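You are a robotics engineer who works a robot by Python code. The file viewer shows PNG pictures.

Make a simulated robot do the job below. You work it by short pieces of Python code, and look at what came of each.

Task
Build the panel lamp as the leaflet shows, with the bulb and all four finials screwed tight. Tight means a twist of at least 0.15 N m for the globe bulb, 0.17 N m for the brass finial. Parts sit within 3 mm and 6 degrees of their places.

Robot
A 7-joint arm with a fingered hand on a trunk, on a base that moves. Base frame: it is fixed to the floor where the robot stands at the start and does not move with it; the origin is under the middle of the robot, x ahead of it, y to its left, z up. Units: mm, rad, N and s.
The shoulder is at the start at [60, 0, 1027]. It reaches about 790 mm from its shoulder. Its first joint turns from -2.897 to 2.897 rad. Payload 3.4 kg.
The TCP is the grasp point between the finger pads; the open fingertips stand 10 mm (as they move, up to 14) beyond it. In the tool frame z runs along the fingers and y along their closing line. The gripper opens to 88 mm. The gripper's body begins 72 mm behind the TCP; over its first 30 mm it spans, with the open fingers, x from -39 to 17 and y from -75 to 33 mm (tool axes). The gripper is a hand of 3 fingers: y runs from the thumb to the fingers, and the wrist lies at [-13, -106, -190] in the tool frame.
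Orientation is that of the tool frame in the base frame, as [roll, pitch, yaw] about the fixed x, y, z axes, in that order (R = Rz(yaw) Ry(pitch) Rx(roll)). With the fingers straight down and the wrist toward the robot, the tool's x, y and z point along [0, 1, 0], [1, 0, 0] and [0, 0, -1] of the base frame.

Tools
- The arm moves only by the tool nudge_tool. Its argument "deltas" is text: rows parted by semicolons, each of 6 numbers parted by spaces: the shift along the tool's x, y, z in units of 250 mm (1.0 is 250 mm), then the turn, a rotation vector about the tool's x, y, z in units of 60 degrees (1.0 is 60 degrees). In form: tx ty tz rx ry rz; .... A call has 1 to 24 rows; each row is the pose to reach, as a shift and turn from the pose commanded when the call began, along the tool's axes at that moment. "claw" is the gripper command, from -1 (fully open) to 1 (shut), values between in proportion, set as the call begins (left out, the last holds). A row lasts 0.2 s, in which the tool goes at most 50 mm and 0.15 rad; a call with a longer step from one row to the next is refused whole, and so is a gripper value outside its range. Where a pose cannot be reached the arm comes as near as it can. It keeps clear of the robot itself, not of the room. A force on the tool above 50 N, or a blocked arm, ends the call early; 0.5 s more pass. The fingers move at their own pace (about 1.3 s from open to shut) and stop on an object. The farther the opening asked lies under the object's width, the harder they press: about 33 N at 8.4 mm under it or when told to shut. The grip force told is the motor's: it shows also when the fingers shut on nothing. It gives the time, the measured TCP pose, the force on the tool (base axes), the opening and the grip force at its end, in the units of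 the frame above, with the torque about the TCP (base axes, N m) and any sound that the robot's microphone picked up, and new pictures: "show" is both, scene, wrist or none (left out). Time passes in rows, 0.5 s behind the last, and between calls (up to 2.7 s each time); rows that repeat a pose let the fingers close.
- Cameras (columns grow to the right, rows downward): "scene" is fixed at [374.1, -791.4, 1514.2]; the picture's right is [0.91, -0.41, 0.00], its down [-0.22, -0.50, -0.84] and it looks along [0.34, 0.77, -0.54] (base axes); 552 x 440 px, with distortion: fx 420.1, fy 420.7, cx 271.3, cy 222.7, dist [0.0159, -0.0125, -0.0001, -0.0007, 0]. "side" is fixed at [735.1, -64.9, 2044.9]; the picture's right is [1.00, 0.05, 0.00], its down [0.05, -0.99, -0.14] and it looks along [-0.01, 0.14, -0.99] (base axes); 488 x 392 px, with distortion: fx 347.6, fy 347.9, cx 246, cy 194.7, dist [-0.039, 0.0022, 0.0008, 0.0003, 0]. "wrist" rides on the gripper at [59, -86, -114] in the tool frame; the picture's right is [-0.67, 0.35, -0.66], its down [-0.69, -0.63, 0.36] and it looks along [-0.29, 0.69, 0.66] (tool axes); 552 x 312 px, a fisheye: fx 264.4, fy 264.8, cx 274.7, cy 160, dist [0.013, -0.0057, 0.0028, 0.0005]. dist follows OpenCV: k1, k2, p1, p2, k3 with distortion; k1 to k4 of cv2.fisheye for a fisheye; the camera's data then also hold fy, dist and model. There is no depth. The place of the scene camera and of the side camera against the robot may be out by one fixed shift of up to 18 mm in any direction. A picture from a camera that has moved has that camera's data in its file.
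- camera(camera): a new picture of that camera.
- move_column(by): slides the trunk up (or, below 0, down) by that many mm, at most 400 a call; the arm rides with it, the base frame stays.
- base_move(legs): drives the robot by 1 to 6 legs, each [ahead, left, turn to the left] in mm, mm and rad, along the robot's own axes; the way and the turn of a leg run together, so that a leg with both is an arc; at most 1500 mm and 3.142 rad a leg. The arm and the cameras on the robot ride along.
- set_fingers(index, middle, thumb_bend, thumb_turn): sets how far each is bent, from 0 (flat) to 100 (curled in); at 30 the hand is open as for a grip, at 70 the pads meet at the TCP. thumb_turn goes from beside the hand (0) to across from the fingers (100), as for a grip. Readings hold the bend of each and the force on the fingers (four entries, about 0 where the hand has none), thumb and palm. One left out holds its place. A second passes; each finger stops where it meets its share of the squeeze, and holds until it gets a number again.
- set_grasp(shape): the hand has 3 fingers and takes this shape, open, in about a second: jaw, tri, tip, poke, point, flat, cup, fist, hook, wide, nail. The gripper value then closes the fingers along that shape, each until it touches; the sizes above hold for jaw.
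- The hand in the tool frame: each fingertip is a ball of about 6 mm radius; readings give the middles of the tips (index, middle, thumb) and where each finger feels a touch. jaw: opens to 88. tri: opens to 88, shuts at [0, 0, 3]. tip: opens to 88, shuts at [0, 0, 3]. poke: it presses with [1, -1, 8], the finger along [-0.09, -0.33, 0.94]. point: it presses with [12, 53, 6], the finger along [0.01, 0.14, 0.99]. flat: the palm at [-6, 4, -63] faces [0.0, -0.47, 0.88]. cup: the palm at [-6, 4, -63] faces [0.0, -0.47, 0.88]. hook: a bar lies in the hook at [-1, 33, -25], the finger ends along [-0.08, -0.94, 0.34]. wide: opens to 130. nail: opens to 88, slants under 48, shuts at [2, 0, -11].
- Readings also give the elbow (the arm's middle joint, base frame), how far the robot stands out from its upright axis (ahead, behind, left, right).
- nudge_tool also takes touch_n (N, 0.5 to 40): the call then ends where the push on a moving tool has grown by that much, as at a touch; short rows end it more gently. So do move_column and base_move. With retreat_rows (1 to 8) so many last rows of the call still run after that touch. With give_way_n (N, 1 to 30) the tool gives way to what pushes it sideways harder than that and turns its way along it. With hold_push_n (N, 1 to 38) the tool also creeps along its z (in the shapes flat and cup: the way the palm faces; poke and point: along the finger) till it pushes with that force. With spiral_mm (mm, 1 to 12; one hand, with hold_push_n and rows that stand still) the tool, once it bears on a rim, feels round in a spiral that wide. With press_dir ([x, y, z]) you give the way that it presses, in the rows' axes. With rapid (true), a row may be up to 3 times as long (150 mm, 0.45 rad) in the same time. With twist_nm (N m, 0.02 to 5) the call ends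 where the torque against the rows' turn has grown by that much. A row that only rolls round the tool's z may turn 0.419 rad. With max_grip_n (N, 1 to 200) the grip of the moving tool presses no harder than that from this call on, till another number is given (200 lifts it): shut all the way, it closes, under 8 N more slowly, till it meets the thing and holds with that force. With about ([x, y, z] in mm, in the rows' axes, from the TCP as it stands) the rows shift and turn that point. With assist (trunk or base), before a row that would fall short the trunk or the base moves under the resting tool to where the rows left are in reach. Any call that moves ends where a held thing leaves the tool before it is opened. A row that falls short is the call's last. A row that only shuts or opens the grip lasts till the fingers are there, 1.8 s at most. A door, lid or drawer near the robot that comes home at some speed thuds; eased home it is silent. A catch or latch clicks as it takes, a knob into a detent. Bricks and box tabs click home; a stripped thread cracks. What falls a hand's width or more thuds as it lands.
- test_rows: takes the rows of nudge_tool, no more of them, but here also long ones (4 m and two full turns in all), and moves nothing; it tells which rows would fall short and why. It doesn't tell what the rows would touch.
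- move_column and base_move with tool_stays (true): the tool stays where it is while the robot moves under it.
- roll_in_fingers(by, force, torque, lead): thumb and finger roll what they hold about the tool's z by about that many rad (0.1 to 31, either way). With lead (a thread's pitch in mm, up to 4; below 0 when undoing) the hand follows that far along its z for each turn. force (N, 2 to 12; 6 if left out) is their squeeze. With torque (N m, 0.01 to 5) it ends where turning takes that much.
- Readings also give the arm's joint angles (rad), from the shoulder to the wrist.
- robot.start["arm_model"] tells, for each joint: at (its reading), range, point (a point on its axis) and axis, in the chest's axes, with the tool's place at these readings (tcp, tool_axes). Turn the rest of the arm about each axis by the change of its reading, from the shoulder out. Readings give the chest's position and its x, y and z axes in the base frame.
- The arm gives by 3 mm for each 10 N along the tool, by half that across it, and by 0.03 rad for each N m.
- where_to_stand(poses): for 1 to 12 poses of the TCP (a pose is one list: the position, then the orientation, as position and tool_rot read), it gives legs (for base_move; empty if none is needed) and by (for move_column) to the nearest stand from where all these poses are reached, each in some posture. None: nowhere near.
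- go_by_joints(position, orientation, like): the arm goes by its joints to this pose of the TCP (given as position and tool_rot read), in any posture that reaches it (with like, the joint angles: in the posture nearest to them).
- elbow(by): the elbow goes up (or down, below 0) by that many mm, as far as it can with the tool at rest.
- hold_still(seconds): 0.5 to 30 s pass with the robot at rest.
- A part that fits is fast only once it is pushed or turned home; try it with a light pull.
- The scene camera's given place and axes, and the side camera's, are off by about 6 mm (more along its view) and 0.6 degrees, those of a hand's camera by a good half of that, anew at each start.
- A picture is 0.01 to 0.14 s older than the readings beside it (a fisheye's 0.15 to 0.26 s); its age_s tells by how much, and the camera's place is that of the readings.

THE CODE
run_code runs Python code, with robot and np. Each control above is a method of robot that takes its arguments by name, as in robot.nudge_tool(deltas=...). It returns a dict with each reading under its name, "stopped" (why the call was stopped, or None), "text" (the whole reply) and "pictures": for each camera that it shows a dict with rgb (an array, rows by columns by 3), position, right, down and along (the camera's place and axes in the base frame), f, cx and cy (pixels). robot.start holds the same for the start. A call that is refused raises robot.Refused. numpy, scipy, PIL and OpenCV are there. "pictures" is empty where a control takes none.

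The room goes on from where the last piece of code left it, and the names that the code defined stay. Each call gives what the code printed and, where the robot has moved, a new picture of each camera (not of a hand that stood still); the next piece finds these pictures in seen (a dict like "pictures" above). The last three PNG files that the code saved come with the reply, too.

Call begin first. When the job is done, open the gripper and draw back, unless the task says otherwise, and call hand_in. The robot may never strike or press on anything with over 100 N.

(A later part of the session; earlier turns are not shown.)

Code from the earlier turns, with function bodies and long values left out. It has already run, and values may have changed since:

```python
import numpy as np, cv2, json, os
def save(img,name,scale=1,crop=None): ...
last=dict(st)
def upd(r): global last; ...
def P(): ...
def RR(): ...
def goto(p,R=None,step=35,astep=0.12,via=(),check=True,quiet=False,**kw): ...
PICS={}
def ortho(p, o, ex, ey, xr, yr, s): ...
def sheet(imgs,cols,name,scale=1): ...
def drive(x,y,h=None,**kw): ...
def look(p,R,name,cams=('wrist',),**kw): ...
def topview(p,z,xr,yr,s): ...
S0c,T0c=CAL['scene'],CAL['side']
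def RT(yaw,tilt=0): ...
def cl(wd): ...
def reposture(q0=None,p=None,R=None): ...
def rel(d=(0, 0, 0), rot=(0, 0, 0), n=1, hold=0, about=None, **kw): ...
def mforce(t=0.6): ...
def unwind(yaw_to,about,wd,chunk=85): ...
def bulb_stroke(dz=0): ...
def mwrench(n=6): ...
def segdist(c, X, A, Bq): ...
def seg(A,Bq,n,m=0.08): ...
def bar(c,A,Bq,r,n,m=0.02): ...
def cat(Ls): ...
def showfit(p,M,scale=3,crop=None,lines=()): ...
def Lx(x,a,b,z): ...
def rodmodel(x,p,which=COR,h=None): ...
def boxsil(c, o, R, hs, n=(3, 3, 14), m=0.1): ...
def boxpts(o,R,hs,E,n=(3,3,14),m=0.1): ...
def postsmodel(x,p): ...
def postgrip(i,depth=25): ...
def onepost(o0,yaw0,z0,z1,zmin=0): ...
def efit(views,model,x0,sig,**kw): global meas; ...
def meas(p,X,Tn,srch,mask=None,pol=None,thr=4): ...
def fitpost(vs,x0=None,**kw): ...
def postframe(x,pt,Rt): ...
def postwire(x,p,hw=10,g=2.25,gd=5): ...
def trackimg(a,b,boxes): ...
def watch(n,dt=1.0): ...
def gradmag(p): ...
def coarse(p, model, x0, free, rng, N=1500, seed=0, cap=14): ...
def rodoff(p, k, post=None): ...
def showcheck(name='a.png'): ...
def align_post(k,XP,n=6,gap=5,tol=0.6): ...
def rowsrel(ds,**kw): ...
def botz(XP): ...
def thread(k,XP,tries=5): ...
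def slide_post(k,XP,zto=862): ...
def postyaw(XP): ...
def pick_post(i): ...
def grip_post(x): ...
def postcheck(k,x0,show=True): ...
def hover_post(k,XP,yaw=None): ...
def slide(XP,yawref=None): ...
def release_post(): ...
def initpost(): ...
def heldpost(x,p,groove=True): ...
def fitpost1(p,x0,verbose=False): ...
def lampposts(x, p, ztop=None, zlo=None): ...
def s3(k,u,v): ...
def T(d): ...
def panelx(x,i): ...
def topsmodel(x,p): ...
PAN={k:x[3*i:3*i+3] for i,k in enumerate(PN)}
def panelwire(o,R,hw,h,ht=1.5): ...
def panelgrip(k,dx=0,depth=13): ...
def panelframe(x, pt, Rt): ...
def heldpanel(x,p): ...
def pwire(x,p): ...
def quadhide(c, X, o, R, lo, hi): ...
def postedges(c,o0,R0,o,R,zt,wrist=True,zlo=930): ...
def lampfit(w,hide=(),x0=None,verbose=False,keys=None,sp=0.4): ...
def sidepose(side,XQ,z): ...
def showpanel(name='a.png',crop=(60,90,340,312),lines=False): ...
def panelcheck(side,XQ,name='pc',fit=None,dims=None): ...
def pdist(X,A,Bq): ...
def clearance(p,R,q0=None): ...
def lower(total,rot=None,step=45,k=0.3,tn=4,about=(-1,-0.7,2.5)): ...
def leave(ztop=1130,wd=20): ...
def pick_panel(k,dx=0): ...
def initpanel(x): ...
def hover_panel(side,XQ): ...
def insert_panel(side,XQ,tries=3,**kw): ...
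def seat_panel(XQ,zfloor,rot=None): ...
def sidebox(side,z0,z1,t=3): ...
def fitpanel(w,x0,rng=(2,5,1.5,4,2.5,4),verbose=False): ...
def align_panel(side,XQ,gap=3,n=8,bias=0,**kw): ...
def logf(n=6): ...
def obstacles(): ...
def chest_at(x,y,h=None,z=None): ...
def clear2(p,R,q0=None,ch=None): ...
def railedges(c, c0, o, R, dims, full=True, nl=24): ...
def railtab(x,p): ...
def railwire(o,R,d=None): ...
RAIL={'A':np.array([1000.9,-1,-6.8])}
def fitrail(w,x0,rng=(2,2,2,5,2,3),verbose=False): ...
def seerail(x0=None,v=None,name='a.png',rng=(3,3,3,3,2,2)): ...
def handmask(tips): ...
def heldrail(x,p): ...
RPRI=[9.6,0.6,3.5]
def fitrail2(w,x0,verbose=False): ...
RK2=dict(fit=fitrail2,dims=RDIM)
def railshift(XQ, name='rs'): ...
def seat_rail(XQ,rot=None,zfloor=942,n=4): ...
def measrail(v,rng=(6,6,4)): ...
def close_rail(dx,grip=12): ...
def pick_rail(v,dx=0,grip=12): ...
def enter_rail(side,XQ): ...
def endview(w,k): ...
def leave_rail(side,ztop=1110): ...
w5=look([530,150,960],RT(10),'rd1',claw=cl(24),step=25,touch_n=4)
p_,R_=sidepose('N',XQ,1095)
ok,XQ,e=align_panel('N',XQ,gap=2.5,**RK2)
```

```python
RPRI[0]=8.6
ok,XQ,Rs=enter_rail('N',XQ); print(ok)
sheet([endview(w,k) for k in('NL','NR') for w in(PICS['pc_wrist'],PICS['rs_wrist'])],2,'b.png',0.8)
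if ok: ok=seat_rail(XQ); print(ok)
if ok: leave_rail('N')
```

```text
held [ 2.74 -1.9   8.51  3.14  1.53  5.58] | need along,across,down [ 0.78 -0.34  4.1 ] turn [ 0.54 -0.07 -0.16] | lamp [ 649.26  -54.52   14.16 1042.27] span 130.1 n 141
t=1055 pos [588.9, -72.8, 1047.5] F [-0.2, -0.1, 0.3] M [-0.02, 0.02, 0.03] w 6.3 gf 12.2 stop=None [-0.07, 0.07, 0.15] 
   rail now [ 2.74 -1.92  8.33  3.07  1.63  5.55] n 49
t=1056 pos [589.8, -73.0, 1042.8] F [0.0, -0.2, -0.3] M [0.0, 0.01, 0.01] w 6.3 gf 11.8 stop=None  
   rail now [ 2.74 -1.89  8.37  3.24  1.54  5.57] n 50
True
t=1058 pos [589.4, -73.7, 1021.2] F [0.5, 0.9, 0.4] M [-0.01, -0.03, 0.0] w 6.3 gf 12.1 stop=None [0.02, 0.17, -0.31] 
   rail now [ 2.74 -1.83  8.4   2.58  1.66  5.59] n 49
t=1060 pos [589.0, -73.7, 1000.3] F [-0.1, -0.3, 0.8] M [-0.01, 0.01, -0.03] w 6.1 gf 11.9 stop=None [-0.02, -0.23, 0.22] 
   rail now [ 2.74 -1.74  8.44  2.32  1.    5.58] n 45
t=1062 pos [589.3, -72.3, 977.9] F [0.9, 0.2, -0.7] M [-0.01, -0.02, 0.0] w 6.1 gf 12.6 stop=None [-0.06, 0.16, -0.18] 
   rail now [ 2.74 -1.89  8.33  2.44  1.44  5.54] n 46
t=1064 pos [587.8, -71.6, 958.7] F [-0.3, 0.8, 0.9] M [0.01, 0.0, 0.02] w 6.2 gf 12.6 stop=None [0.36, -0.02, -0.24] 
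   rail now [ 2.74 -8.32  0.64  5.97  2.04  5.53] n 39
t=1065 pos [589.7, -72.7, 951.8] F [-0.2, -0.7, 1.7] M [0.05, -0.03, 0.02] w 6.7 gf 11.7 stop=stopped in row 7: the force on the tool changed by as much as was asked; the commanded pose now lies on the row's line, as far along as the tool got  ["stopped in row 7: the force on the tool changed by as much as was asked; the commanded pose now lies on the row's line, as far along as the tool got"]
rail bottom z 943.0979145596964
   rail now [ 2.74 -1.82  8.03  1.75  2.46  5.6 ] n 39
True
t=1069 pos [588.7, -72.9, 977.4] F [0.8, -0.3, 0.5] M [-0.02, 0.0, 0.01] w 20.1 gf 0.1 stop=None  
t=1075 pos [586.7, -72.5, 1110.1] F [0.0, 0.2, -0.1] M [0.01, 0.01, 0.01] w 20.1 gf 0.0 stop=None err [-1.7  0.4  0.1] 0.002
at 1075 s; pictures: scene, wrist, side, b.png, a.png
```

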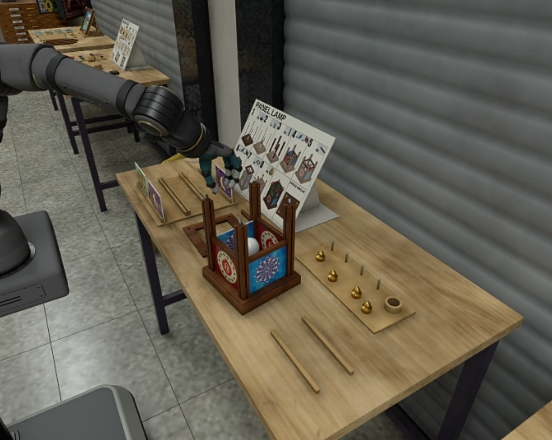

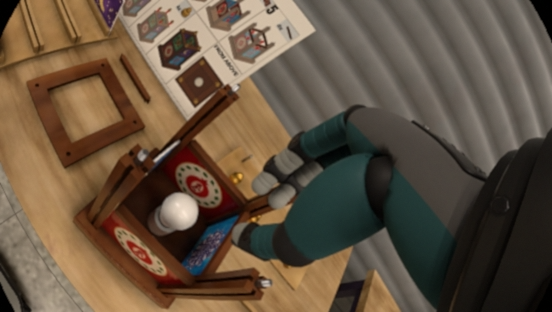

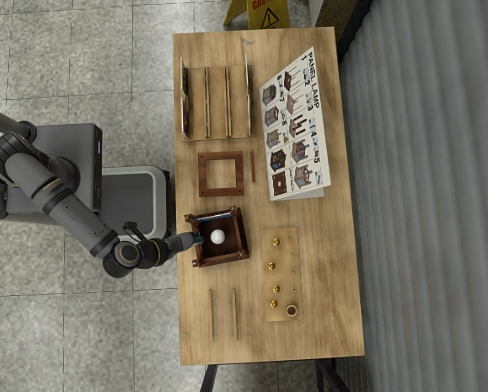

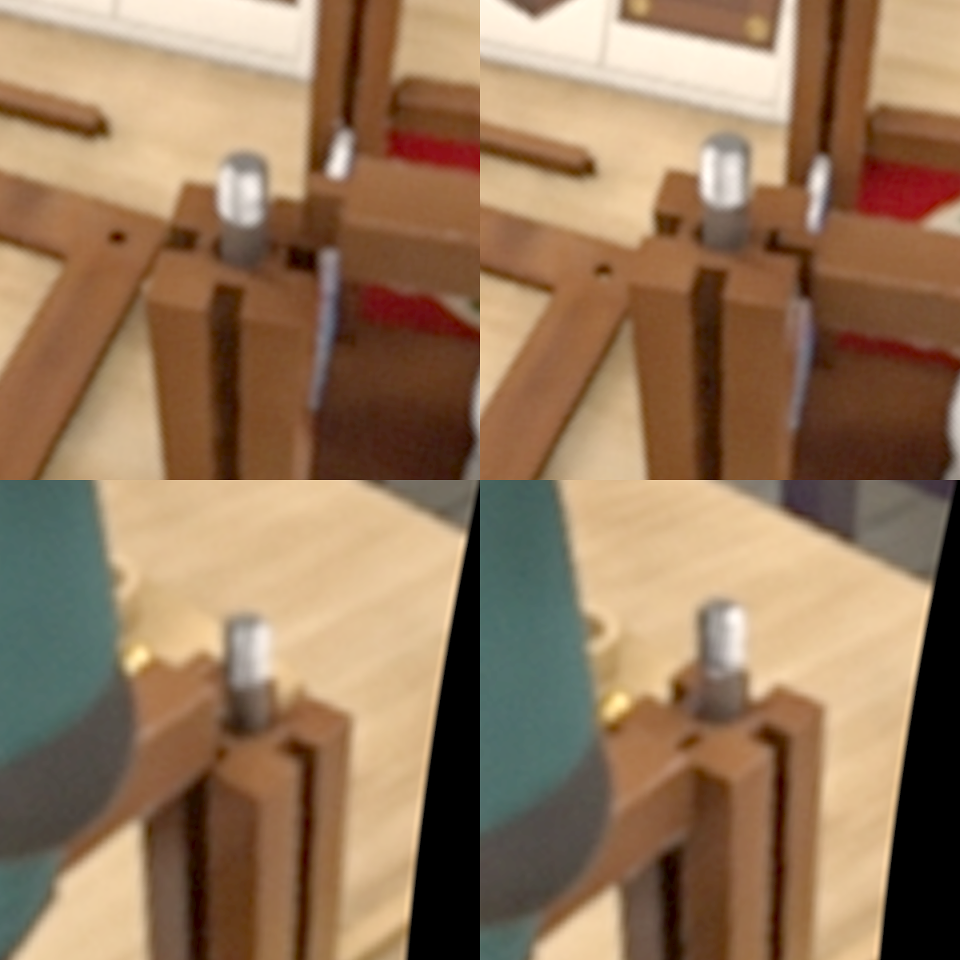

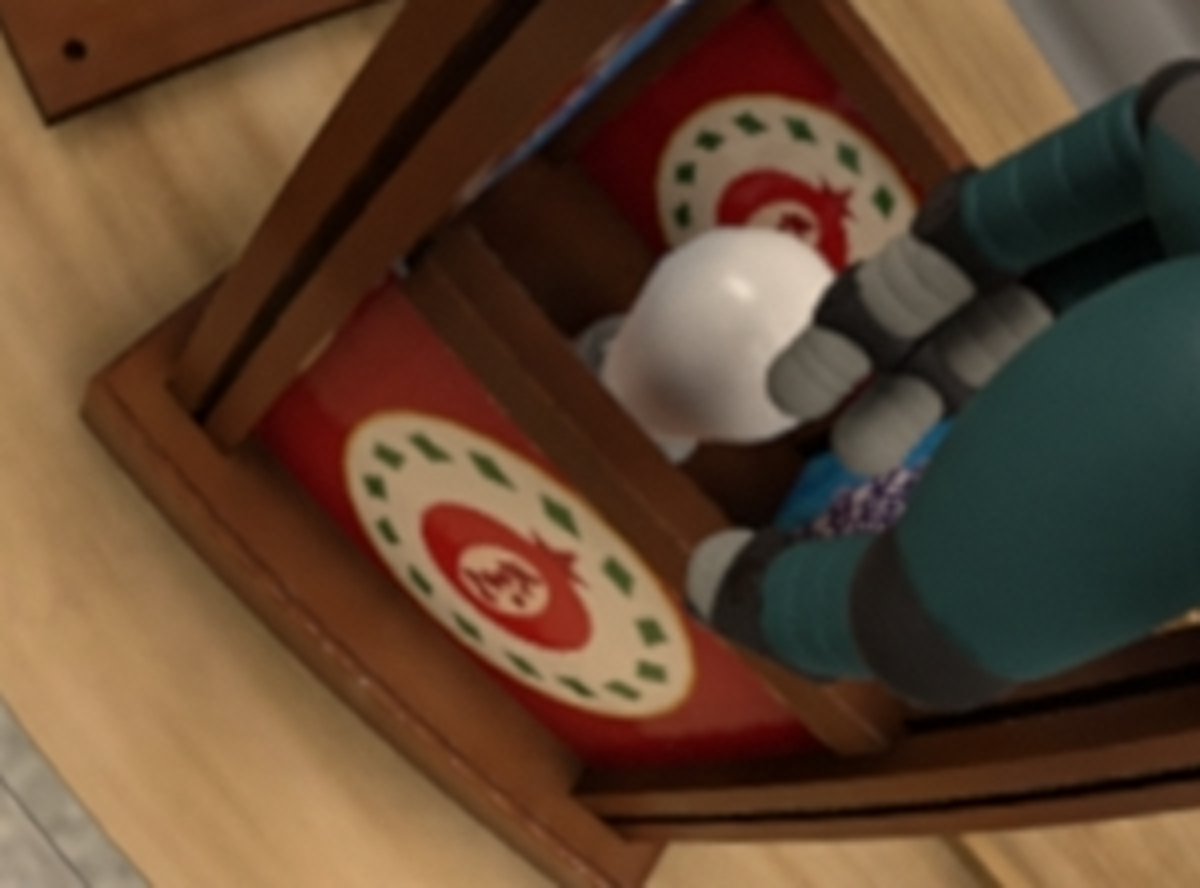

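```python
goto([570,110,1120],RT(6.7),step=30)
drive(170,180); upd(robot.hold_still(seconds=0.5))
reposture()
v=RAIL['C']; print(clear2(np.r_[v[:2],830],RT(v[2])))
goto([748,198,900],RT(v[2]),step=25,touch_n=4,claw=cl(24)); print(last['joint angles'])
XQ=pick_rail(v,dx=2)
```

```text
t=1077 pos [570.5, 110.8, 1120.6] F [1.0, 1.0, 0.2] M [0.01, -0.02, 0.02] w 20.1 gf 0.1 stop=None err [0.5 0.8 0.6] 0.004
base [171.3, 178.2, 0.101] t=1079 pos [678.5, 194.3, 1121.1] F [1.3, -0.1, 0.4] M [-0.02, -0.04, 0.01] w 20.1 gf 0.1 stop=None
q [ 0.15  0.01  0.    1.85  0.16  0.65 -0.26] e 0.00 path min [ 678.2   192.82 1118.6 ] max [ 678.8  194.  1121.2]
t=1081 pos [677.7, 195.0, 1122.1] F [-0.4, -0.4, -0.3] M [0.02, 0.0, -0.01] w 20.1 gf 0.1 stop=None [-0.45, 0.014, -0.6, 1.85, 0.182, 0.646, -0.272]
({'palm': '47 leaf'}, 0.0, array([ 0.26,  0.83,  0.17,  1.72,  0.06, -0.04, -0.27]), 'elbow', array([ 444.,  155., 1256.]))
t=1090 pos [748.1, 194.9, 898.2] F [-0.4, -0.9, 0.6] M [0.01, -0.03, 0.03] w 22.0 gf 0.0 stop=None err [ 0.1 -3.1 -1.8] 0.003
[0.093, 0.635, -0.049, 1.775, 0.916, 0.143, -1.012]
t=1093 pos [751.7, 200.6, 852.5] F [0.3, -0.1, -0.5] M [0.04, -0.03, -0.01] w 22.0 gf 0.0 stop=None err [0.1 1.5 2.5] 0.002
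fit [750.75 200.33 820.14   6.54] +- [0.27 0.1  0.4  0.24] n 49 med 0.12 px
correct [ -0.34  -1.51 -16.2 ] [-0.12  0.08 -0.23]
t=1095 pos [752.1, 199.9, 834.4] F [-0.2, -0.4, 0.1] M [-0.01, 0.0, -0.01] w 19.3 gf 0.0 stop=None  
t=1097 pos [750.5, 198.5, 829.4] F [-0.1, 0.1, 0.8] M [0.03, 0.03, 0.01] w 21.0 gf 0.2 stop=stopped in row 6: the force on the tool changed by as much as was asked; the commanded pose now lies on the row's line, as far along as the tool got  ["stopped in row 6: the force on the tool changed by as much as was asked; the commanded pose now lies on the row's line, as far along as the tool got"]
[0.1, 0.0, 0.0, 0.1, 0.9, 0.0] [None, None, [3.2, -18.4, 10.6]]
t=1099 pos [750.5, 198.5, 829.6] F [0.4, -0.8, 1.4] M [-0.01, 0.0, -0.03] w 4.2 gf 12.5 stop=None [7.6, 4.6, 0.0, 0.0, 12.5, 0.1] [[5.5, 9.2, 2.7], [-8.7, 9.2, 2.8], [1.2, -9.2, 3.2]] [-0.15, -0.42, 1.39]
rail in tool [ 1.7  -0.39  8.79  4.38  0.81  1.28] start [ 1.  -0.5  9.5  3.   0.   1. ] n 78
t=1101 pos [752.6, 200.8, 842.9] F [-1.1, -0.6, -0.9] M [0.01, 0.01, -0.02] w 4.2 gf 12.2 stop=None [-0.2, 0.08, 0.36] 
rail in tool [ 1.68 -0.15  9.34  4.48  0.08  0.86] start [ 1.7  -0.39  8.79  4.38  0.81  1.28] n 70
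at 1101 s; pictures: scene, wrist, side, b.png, a.png
```

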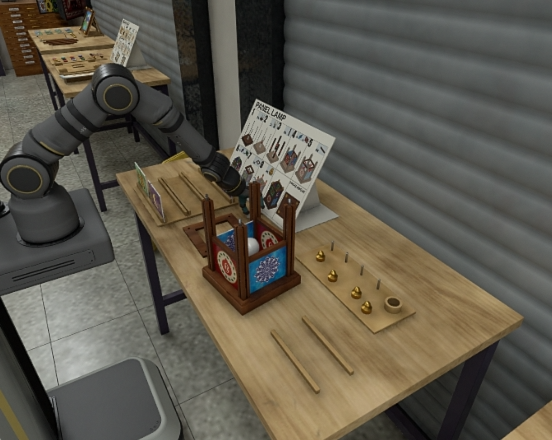

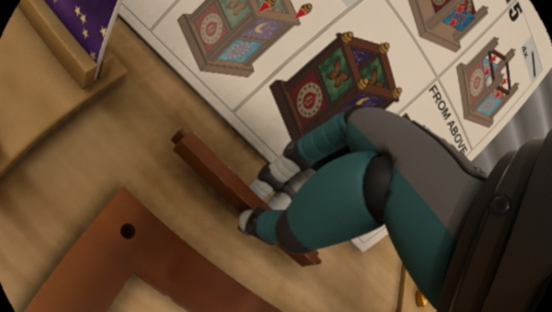

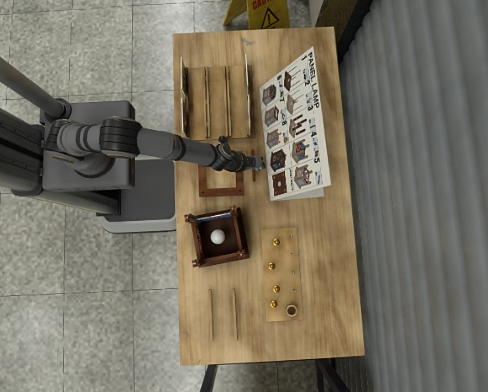

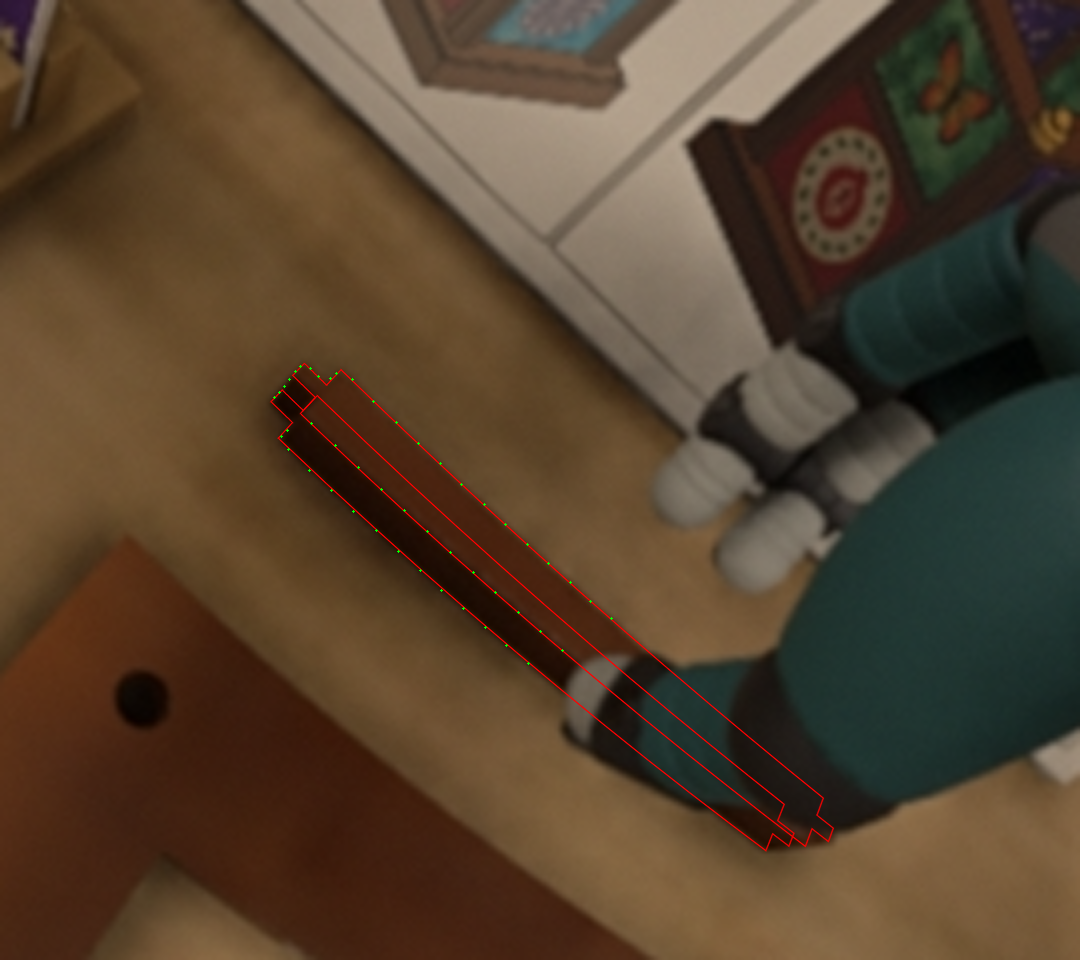

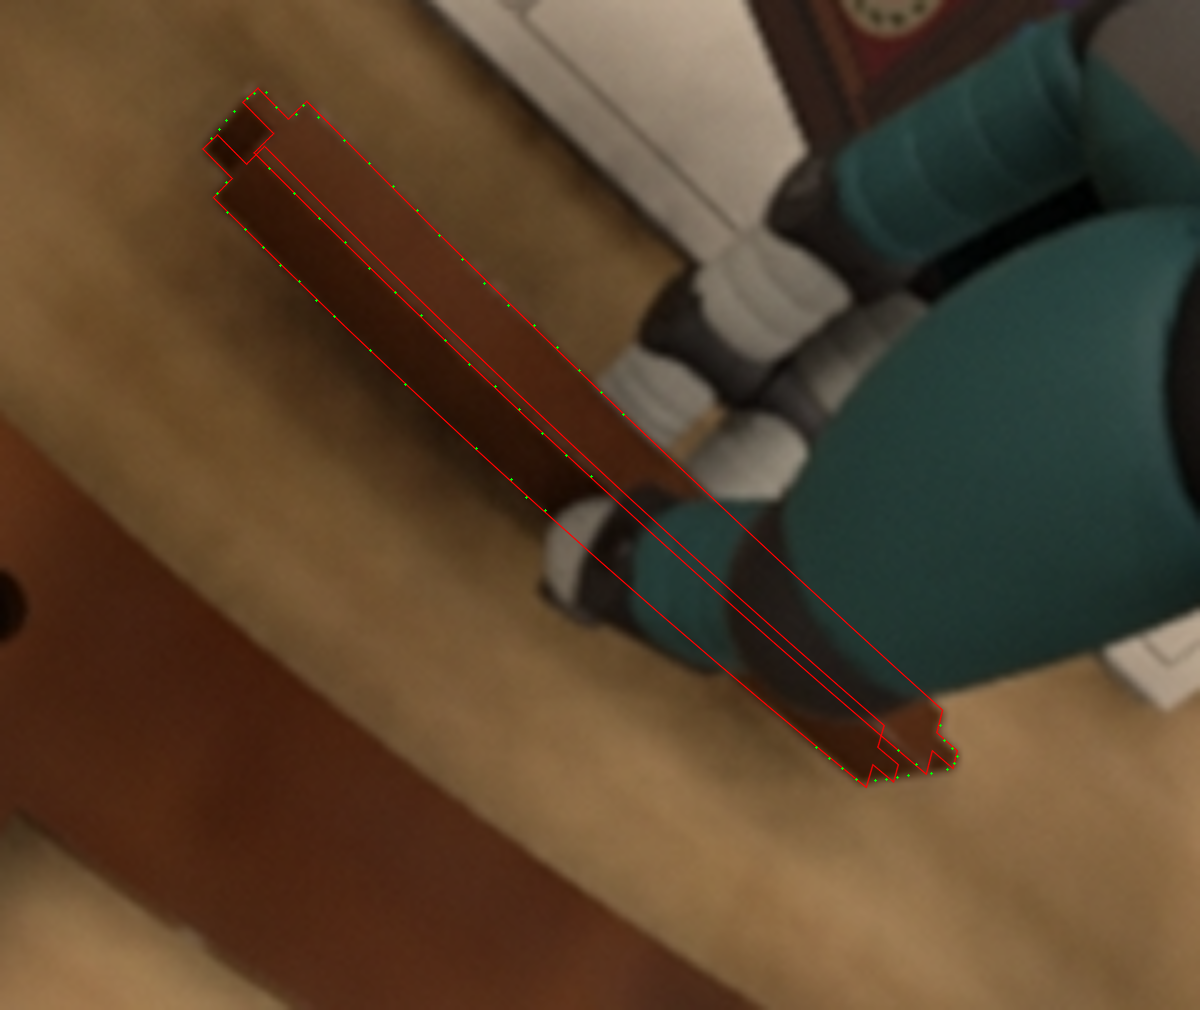

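```python
goto([735,198,940],RR(),step=15)
goto([680,170,1110],RR(),step=25); print(last['joint angles'])
reposture()
XQ=seerail(x0=XQ,rng=(2,2,1,4,1.5,4))
RPRI[:]=[9.3,np.clip(XQ[4]-0.3,0.2,1.5),4]; XQ[2]=9.3
p_,R_=sidepose('Lt',XQ,1095); goto(p_,R_,step=25); print(last['joint angles'])
hover_panel('Lt',XQ)
ok,XQ,e=align_panel('Lt',XQ,gap=2.5,**RK2); print(ok); showpanel(crop=(110,80,390,312))
print(clear2(*sidepose('Lt',XQ,942)))
```

```text
t=1103 pos [732.7, 197.1, 940.4] F [0.7, -0.8, -0.5] M [0.01, 0.01, -0.01] w 4.2 gf 12.3 stop=None err [-2.3 -0.9  0.4] 0.002
t=1105 pos [680.4, 168.6, 1109.9] F [0.3, -1.2, 0.4] M [0.0, 0.01, 0.01] w 4.8 gf 12.1 stop=None err [ 0.4 -1.4 -0.1] 0.002
[-0.328, 0.045, -0.553, 1.855, 0.262, 0.632, -0.391]
q [ 0.21  0.03  0.01  1.86  0.21  0.63 -0.35] e 0.00 path min [ 680.4   167.26 1108.04] max [ 681.69  168.6  1109.9 ]
t=1106 pos [681.0, 168.1, 1109.8] F [-1.1, -0.3, -0.2] M [0.02, 0.0, -0.01] w 4.8 gf 12.4 stop=None [0.119, 0.037, -0.093, 1.855, 0.22, 0.63, -0.36]
rail in tool [ 1.55 -0.03  8.83  2.19  0.31  6.12] start [ 1.68 -0.15  9.34  4.48  0.08  0.86] n 76
t=1110 pos [631.9, 9.2, 1104.3] F [0.2, 0.0, 0.3] M [0.01, -0.03, 0.0] w 4.9 gf 11.9 stop=None err [-0.9  0.7 -0. ] 0.008
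[0.171, 0.087, -0.134, 1.831, -0.712, 0.963, 1.361]
t=1111 pos [632.2, 7.7, 1094.4] F [0.0, 0.7, -0.3] M [0.02, 0.02, 0.01] w 4.5 gf 11.5 stop=None err [-0.6 -0.8  0.1] 0.009
t=1112 pos [633.3, 10.9, 1074.3] F [0.8, -0.4, 0.2] M [-0.03, 0.01, 0.0] w 4.0 gf 12.4 stop=None err [0.5 2.4 1. ] 0.005
held [ 1.01 -0.63  8.93  4.79  0.19  2.16] | need along,across,down [-1.85  1.75 21.1 ] turn [-2.62  0.15  3.73] | lamp [ 647.98  -53.98   13.88 1043.98] span 131.2 n 154
t=1114 pos [631.8, 8.3, 1055.6] F [0.0, 0.1, -0.3] M [-0.01, 0.01, 0.01] w 4.0 gf 11.8 stop=None  
held [ 1.03 -0.65  8.76  3.92  0.26  2.42] | need along,across,down [-0.19 -0.81  2.59] turn [ 0.98  0.15 -0.25] | lamp [ 647.85  -54.17   13.87 1043.88] span 130.3 n 147
t=1114 pos [631.1, 7.8, 1054.5] F [0.1, -0.1, -1.0] M [-0.02, 0.03, 0.02] w 4.0 gf 12.0 stop=None  
held [ 1.2  -0.31  9.17  3.26  0.25  3.08] | need along,across,down [-0.04 -1.4   1.47] turn [ 0.91  0.13 -1.  ] | lamp [ 647.78  -53.31   14.08 1044.  ] span 130.4 n 150
t=1115 pos [631.2, 9.5, 1055.0] F [0.2, 0.2, -0.1] M [0.0, -0.01, 0.0] w 4.0 gf 12.4 stop=None  
held [ 0.84 -0.55  8.91  4.2   0.23  2.45] | need along,across,down [ 0.83 -0.37  1.44] turn [-1.   -0.03  0.6 ] | lamp [ 648.73  -53.01   13.95 1044.79] span 130.7 n 146
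t=1116 pos [630.9, 9.7, 1054.9] F [-0.2, 0.0, 0.8] M [0.01, 0.03, -0.01] w 4.0 gf 12.2 stop=None  
held [ 0.76 -0.42  9.15  4.22  0.21  2.49] | need along,across,down [0.52 0.77 2.14] turn [-0.57  0.25  0.22] | lamp [ 647.73  -54.05   13.81 1044.04] span 130.9 n 143
t=1117 pos [631.7, 9.6, 1054.6] F [-0.7, 0.3, 0.1] M [0.02, -0.01, -0.03] w 4.0 gf 11.8 stop=None  
held [ 0.72 -0.78  8.88  4.18  0.22  2.71] | need along,across,down [-0.06  0.89  2.02] turn [-0.59  0.23 -0.1 ] | lamp [ 648.53  -53.95   13.94 1043.5 ] span 130.7 n 142
t=1117 pos [632.0, 8.0, 1055.5] F [-0.7, -0.6, -0.2] M [0.01, -0.01, 0.0] w 4.0 gf 12.0 stop=None  
held [ 0.93 -0.75  8.72  3.41  0.23  2.76] | need along,across,down [-0.69  0.57  1.88] turn [ 0.23  0.22 -0.17] | lamp [ 647.94  -55.59   13.85 1044.87] span 130.4 n 148
t=1118 pos [632.0, 8.0, 1055.5] F [0.4, -0.8, -0.3] M [0.02, -0.01, -0.01] w 4.0 gf 12.3 stop=None  
held [ 1.25 -0.72  8.58  3.91  0.21  2.41] | need along,across,down [-0.86 -0.44  1.81] turn [-0.26  0.26  0.12] | lamp [ 647.94  -54.52   13.92 1045.08] span 130.5 n 149
True
({'flange': '35 posts', 'cam': '68 posts', 'palm': '21 posts'}, 0.0, array([ 0.1 ,  0.38, -0.2 ,  2.02, -1.01,  0.68,  1.91]), 'elbow', array([ 358.,  177., 1335.]))
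at 1118 s; pictures: scene, wrist, side, a.png
```

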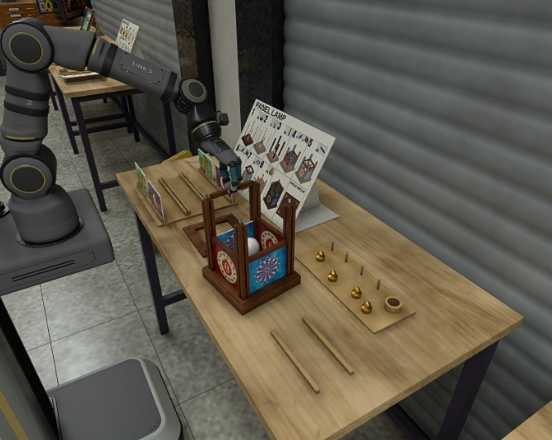

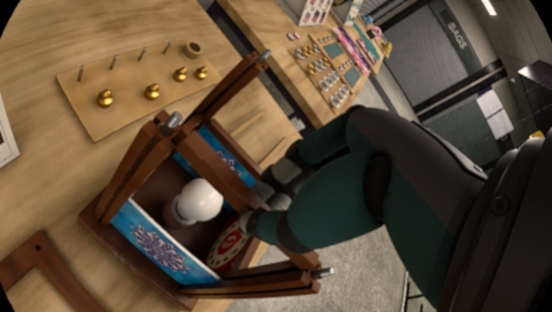

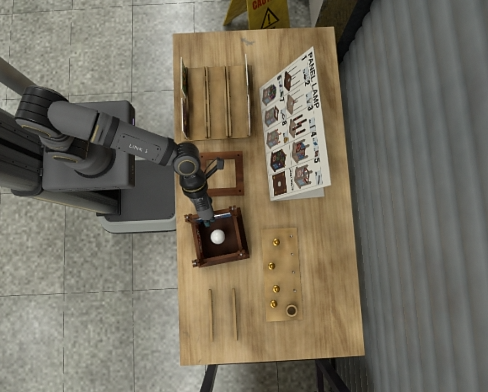

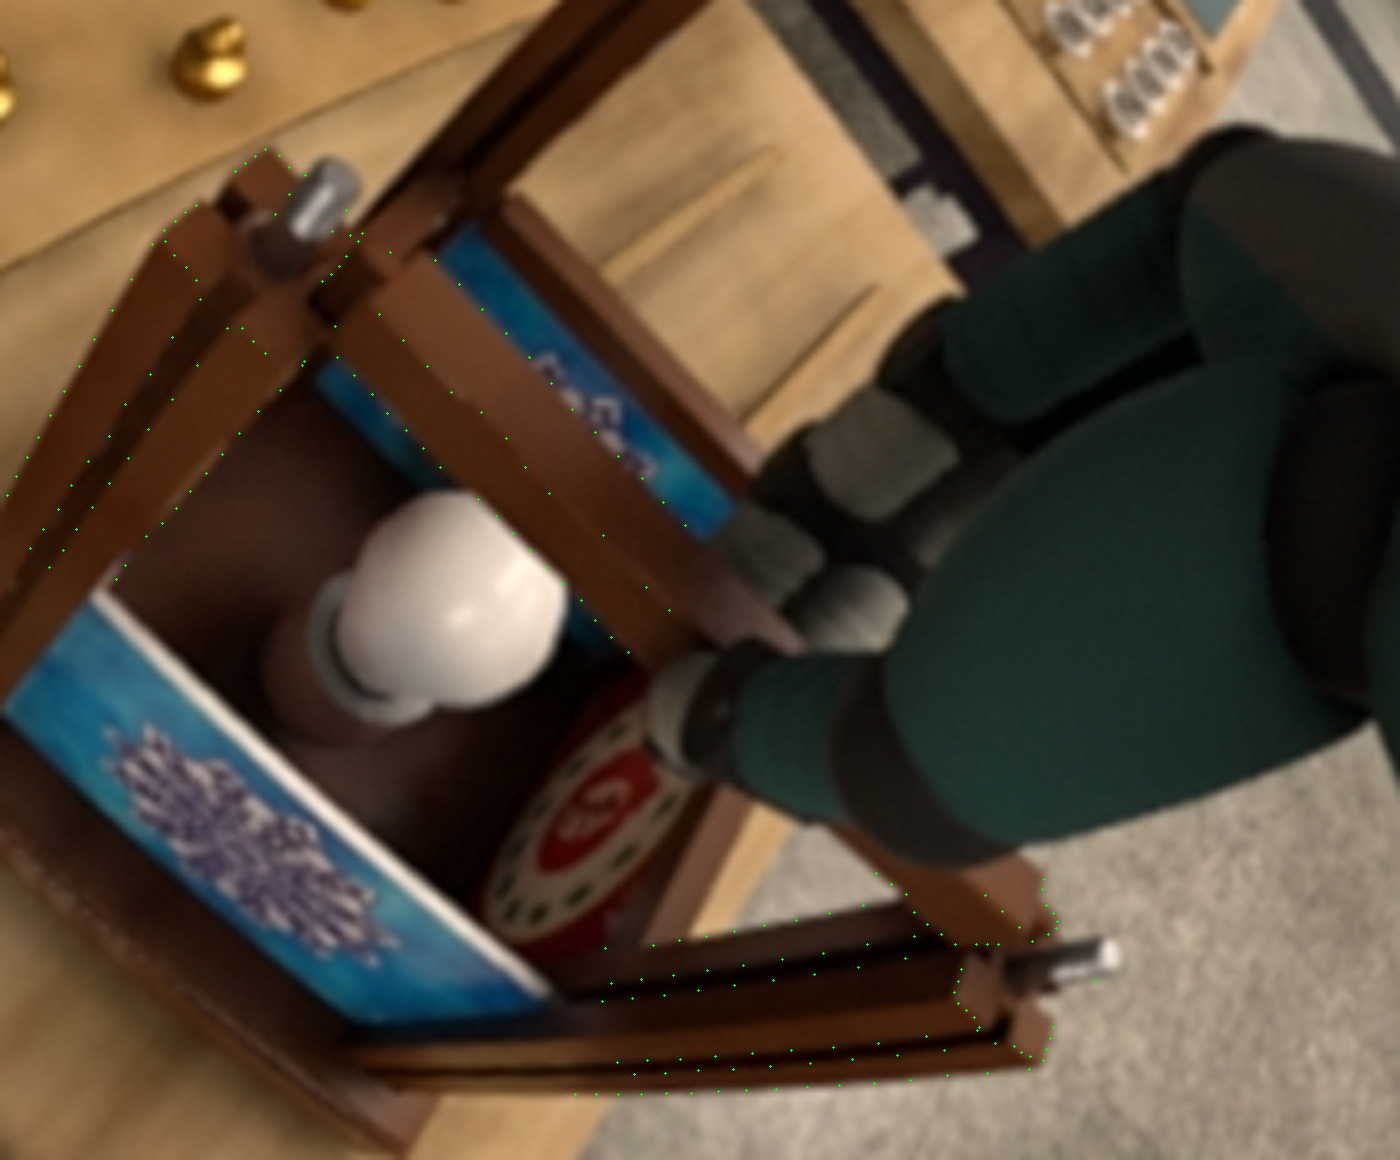

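```python
RPRI[0]=9.0
ok,XQ,Rs=enter_rail('Lt',XQ); print(ok)
sheet([endview(w,k) for k in('FL','NL') for w in(PICS['pc_wrist'],PICS['rs_wrist'])],2,'b.png',0.8)
if ok: ok=seat_rail(XQ); print(ok)
if ok: leave_rail('Lt')
```

```text
held [ 1.31 -0.69  8.61  3.88  0.18  2.44] | need along,across,down [-0.91 -0.46  1.78] turn [-0.23  0.29  0.1 ] | lamp [ 647.95  -54.52   13.92 1045.08] span 130.5 n 147
t=1120 pos [632.0, 7.5, 1049.6] F [-0.6, 1.5, 0.4] M [0.01, -0.01, 0.01] w 4.3 gf 11.9 stop=stopped in row 8: the force on the tool changed by as much as was asked; the commanded pose now lies on the row's line, as far along as the tool got [-0.26, 0.94, 0.74] ["stopped in row 8: the force on the tool changed by as much as was asked; the commanded pose now lies on the row's line, as far along as the tool got"]
   rail now [ 1.31 -0.57  9.15  2.98 -1.49  2.45] n 44
False
at 1120 s; pictures: scene, wrist, side, b.png
```

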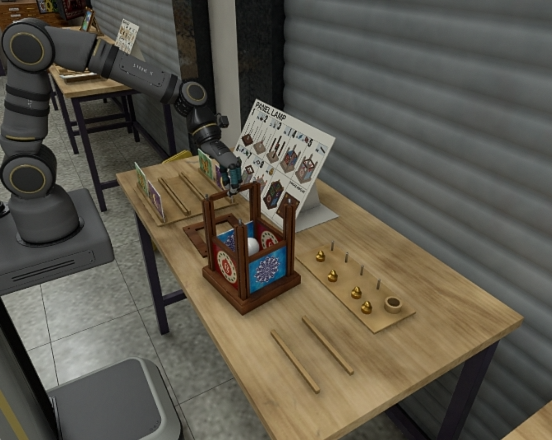

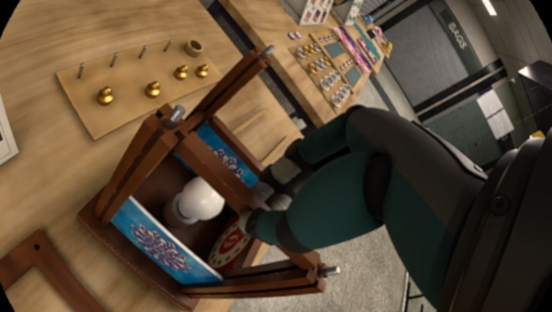

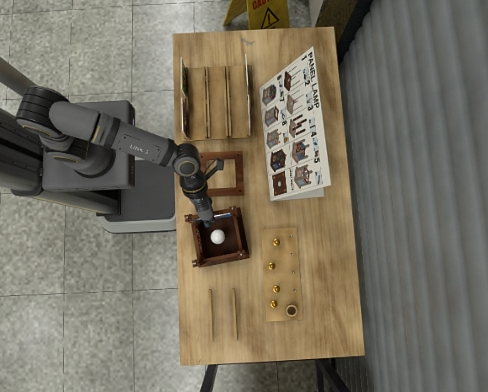

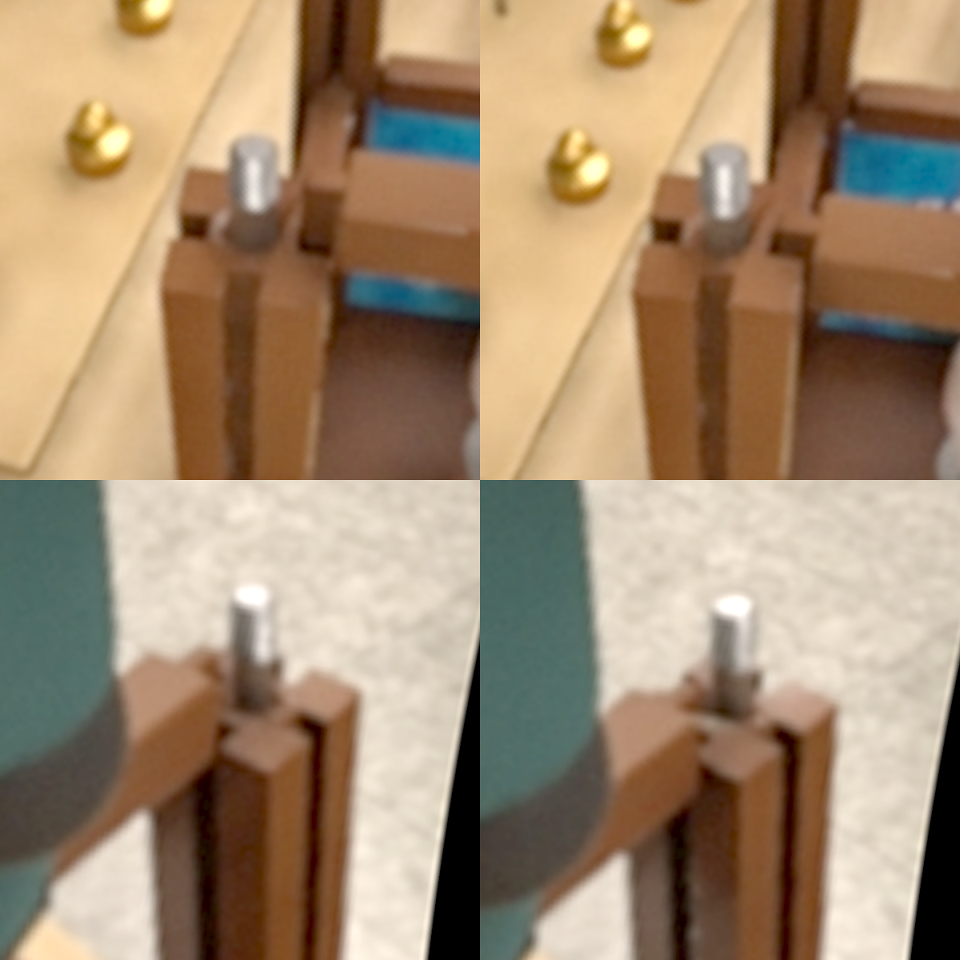

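```python
r=rel([0,0.5,-4],n=3,hold=3,touch_n=2); x=railshift(XQ)
sheet([endview(PICS['rs_wrist'],k) for k in('FL','NL')],2,'b.png',0.8)
ok=not r['stopped'] and abs(x[4]+1.5)<1.8
if ok: XQ[4]=x[4]*0.5; ok=seat_rail(XQ); print(ok)
if ok: leave_rail('Lt')
```

```text
t=1121 pos [634.0, 8.9, 1047.0] F [-0.2, -0.9, 0.3] M [0.01, -0.02, 0.0] w 3.5 gf 12.4 stop=None [0.1, -0.03, -0.29] 
   rail now [ 1.31 -0.69  8.91  1.81  0.12  2.42] n 39
t=1123 pos [631.6, 8.8, 1023.1] F [0.2, -0.9, -0.5] M [0.01, -0.01, -0.01] w 3.3 gf 12.0 stop=None [-0.12, -0.15, 0.04] 
   rail now [ 1.31 -0.67  8.86  1.4   0.06  2.4 ] n 38
t=1125 pos [632.3, 8.6, 1000.6] F [0.3, 0.2, -1.0] M [-0.01, 0.02, 0.0] w 3.4 gf 11.9 stop=None [-0.07, 0.0, -0.15] 
   rail now [ 1.31 -0.7   9.05  1.79  0.7   2.4 ] n 42
t=1127 pos [631.8, 9.0, 978.1] F [0.5, -0.9, 0.0] M [0.01, -0.05, 0.0] w 3.4 gf 11.8 stop=None [0.0, 0.01, -0.08] 
   rail now [ 1.31 -0.72  8.96  1.32  0.84  2.41] n 41
t=1129 pos [631.4, 9.4, 955.6] F [-0.2, 0.3, -0.5] M [0.0, -0.02, 0.05] w 4.1 gf 12.3 stop=None [0.13, -0.02, -0.08] 
   rail now [ 1.31 -0.67  8.65  1.71  0.58  2.43] n 45
t=1131 pos [631.0, 8.4, 953.6] F [-1.0, -0.2, 0.1] M [0.01, -0.01, 0.01] w 4.1 gf 11.6 stop=stopped in row 5: the force on the tool changed by as much as was asked; the commanded pose now lies on the row's line, as far along as the tool got  ["stopped in row 5: the force on the tool changed by as much as was asked; the commanded pose now lies on the row's line, as far along as the tool got"]
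rail bottom z 944.9521058962368
   rail now [ 1.31 -0.75  8.42  2.35  1.33  2.39] n 39
False
at 1131 s; pictures: scene, wrist, side, b.png
```

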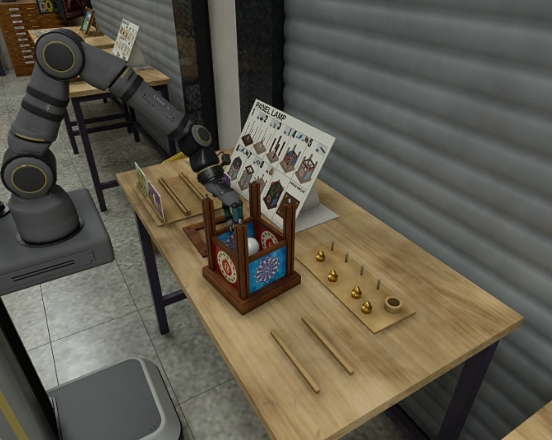

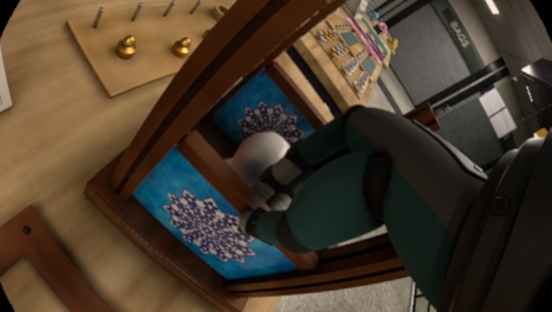

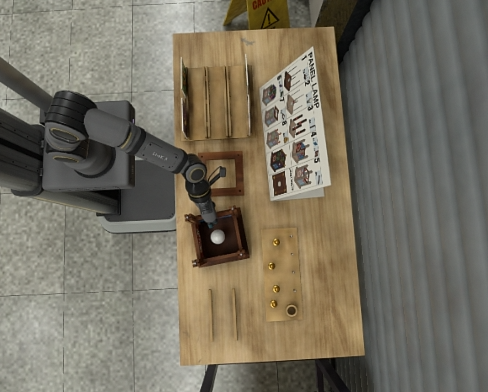

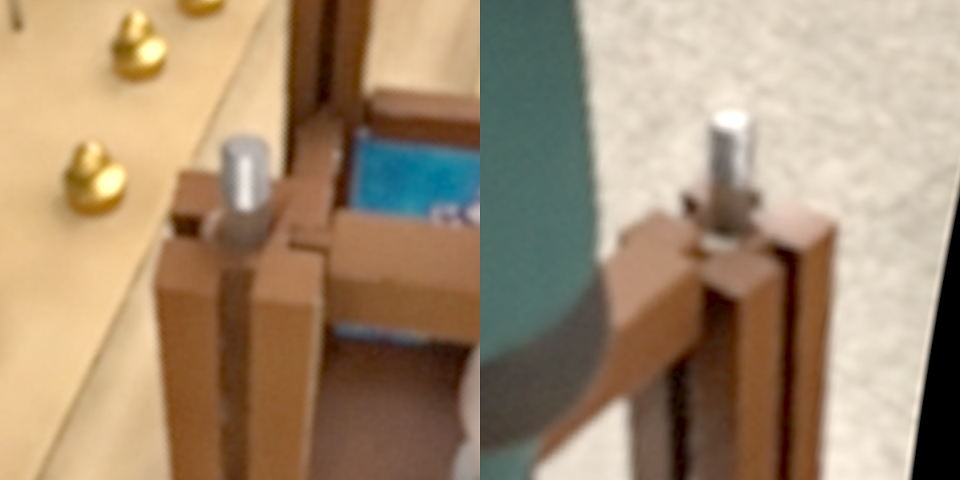

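```python
r=rel([0,0,-4],n=6,touch_n=3); print(P()[2]-XQ[2]); railshift(XQ)
if r['stopped'] and P()[2]<953.8: leave_rail('Lt')
```

```text
t=1132 pos [632.0, 8.8, 951.5] F [-0.3, 0.2, 2.3] M [0.02, 0.02, 0.0] w 4.0 gf 12.0 stop=stopped in row 5: the force on the tool changed by as much as was asked; the commanded pose now lies on the row's line, as far along as the tool got  ["stopped in row 5: the force on the tool changed by as much as was asked; the commanded pose now lies on the row's line, as far along as the tool got"]
942.8896662564391
   rail now [ 1.31 -0.78  8.68  4.16  1.06  2.37] n 42
t=1136 pos [632.3, 7.5, 976.5] F [0.3, -0.3, 0.4] M [-0.01, -0.01, -0.03] w 20.4 gf 0.2 stop=None  
t=1142 pos [631.0, 6.9, 1111.0] F [0.6, -0.6, 0.0] M [-0.02, 0.02, -0.01] w 20.4 gf 0.0 stop=None err [-1.5 -0.8  1. ] 0.000
at 1142 s; pictures: scene, wrist, side, a.png
```

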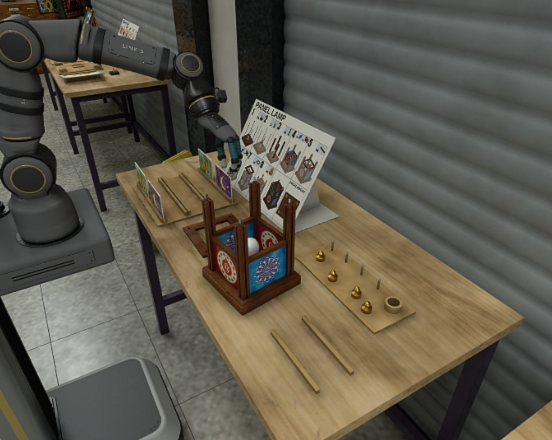

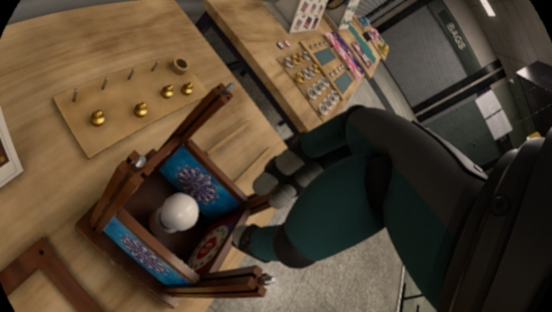

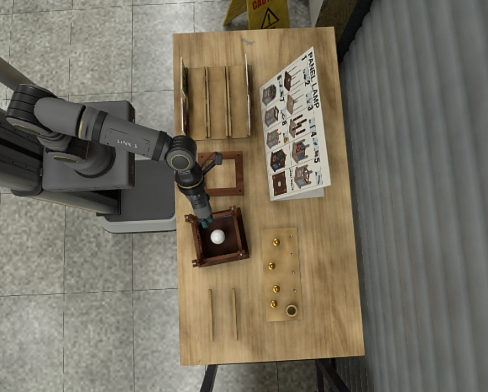

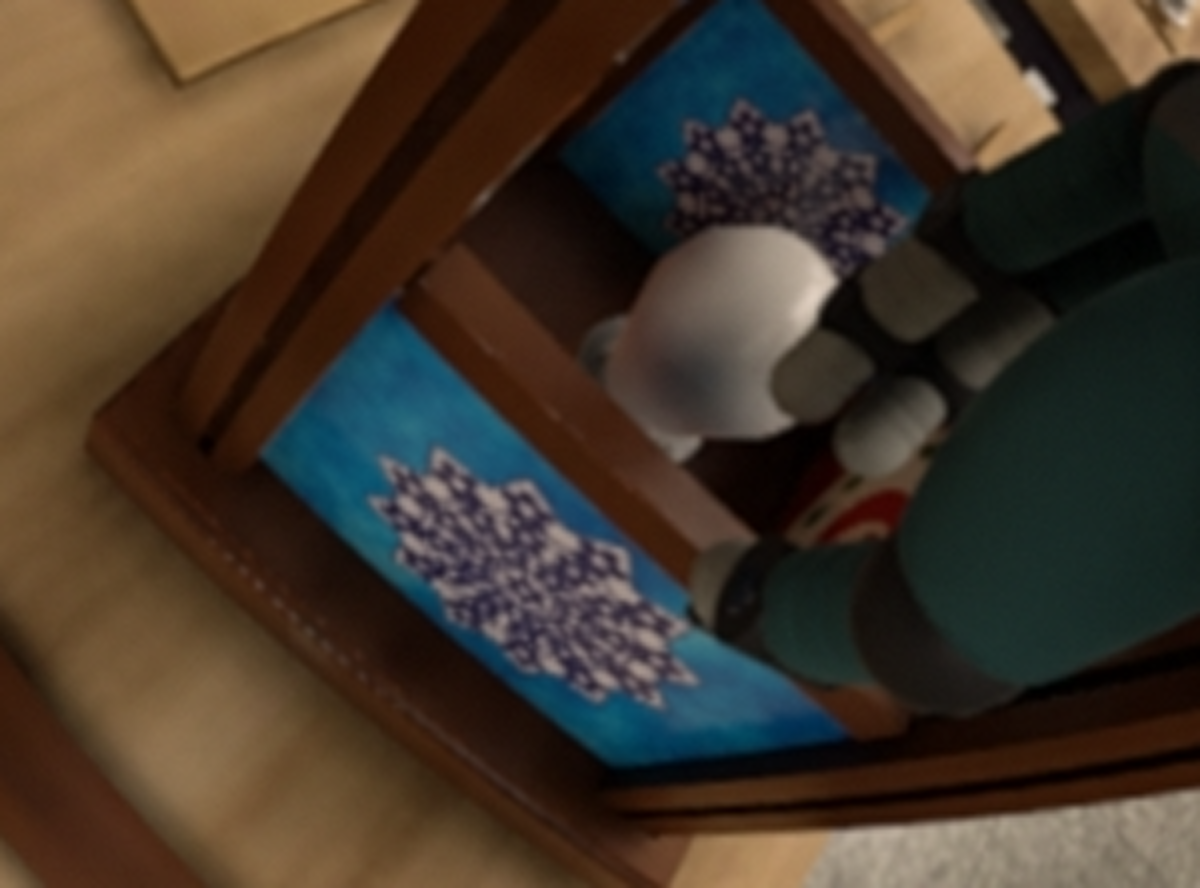

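```python
goto([620,200,1130],RT(5.9),step=30)
reposture()
w6=look([640,330,1010],RT(10),'up1',claw=cl(28),step=25)
A,B_,C_,D=np.array([911,520,1093.]),np.array([970,110,1090.]),np.array([820,82,821.]),np.array([762,495,821.])
ex=(B_-A)/np.linalg.norm(B_-A); ey=(D-A)/np.linalg.norm(D-A)
save(ortho(PICS['rm_wrist'],A,ex,ey,(100,420),(150,315),4),'a.png')
def panelview(w,k,s=3):
    v=PAN[k]; R=RT(v[2]); return ortho(w,np.r_[v[:2],917],-R[:,0],[0,0,-1],(-65,65),(-5,95),s)
sheet([panelview(w6,'G4'),panelview(w6,'P4'),panelview(PICS['rd1_wrist'],'P1'),panelview(S0c,'G1')],2,'b.png',1.5)
save(ortho(w6,A,ex,ey,(0,420),(0,315),3),'c.png')
```

```text
t=1145 pos [621.6, 202.3, 1129.0] F [-0.2, -0.1, 0.2] M [-0.04, -0.01, -0.03] w 20.4 gf 0.1 stop=None err [ 1.6  2.3 -1. ] 0.007
q [ 0.06 -0.22 -0.05  2.06  0.09  0.66 -0.16] e 0.00 path min [ 621.58  201.03 1129.  ] max [ 622.06  202.3  1129.81]
t=1146 pos [620.6, 203.4, 1128.2] F [-0.3, 0.4, -0.1] M [0.0, -0.01, 0.0] w 20.4 gf 0.0 stop=None [-0.003, -0.215, -0.106, 2.056, 0.072, 0.653, -0.15]
t=1149 pos [640.6, 328.0, 1009.5] F [-0.5, 0.0, -0.1] M [0.01, -0.02, -0.01] w 25.6 gf 0.1 stop=None err [ 0.6 -2.  -0.5] 0.005
up1 [-0.127, 0.112, 0.129, 2.115, -0.415, 0.3, 0.531]
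at 1149 s; pictures: scene, wrist, side, a.png, b.png, c.png
```

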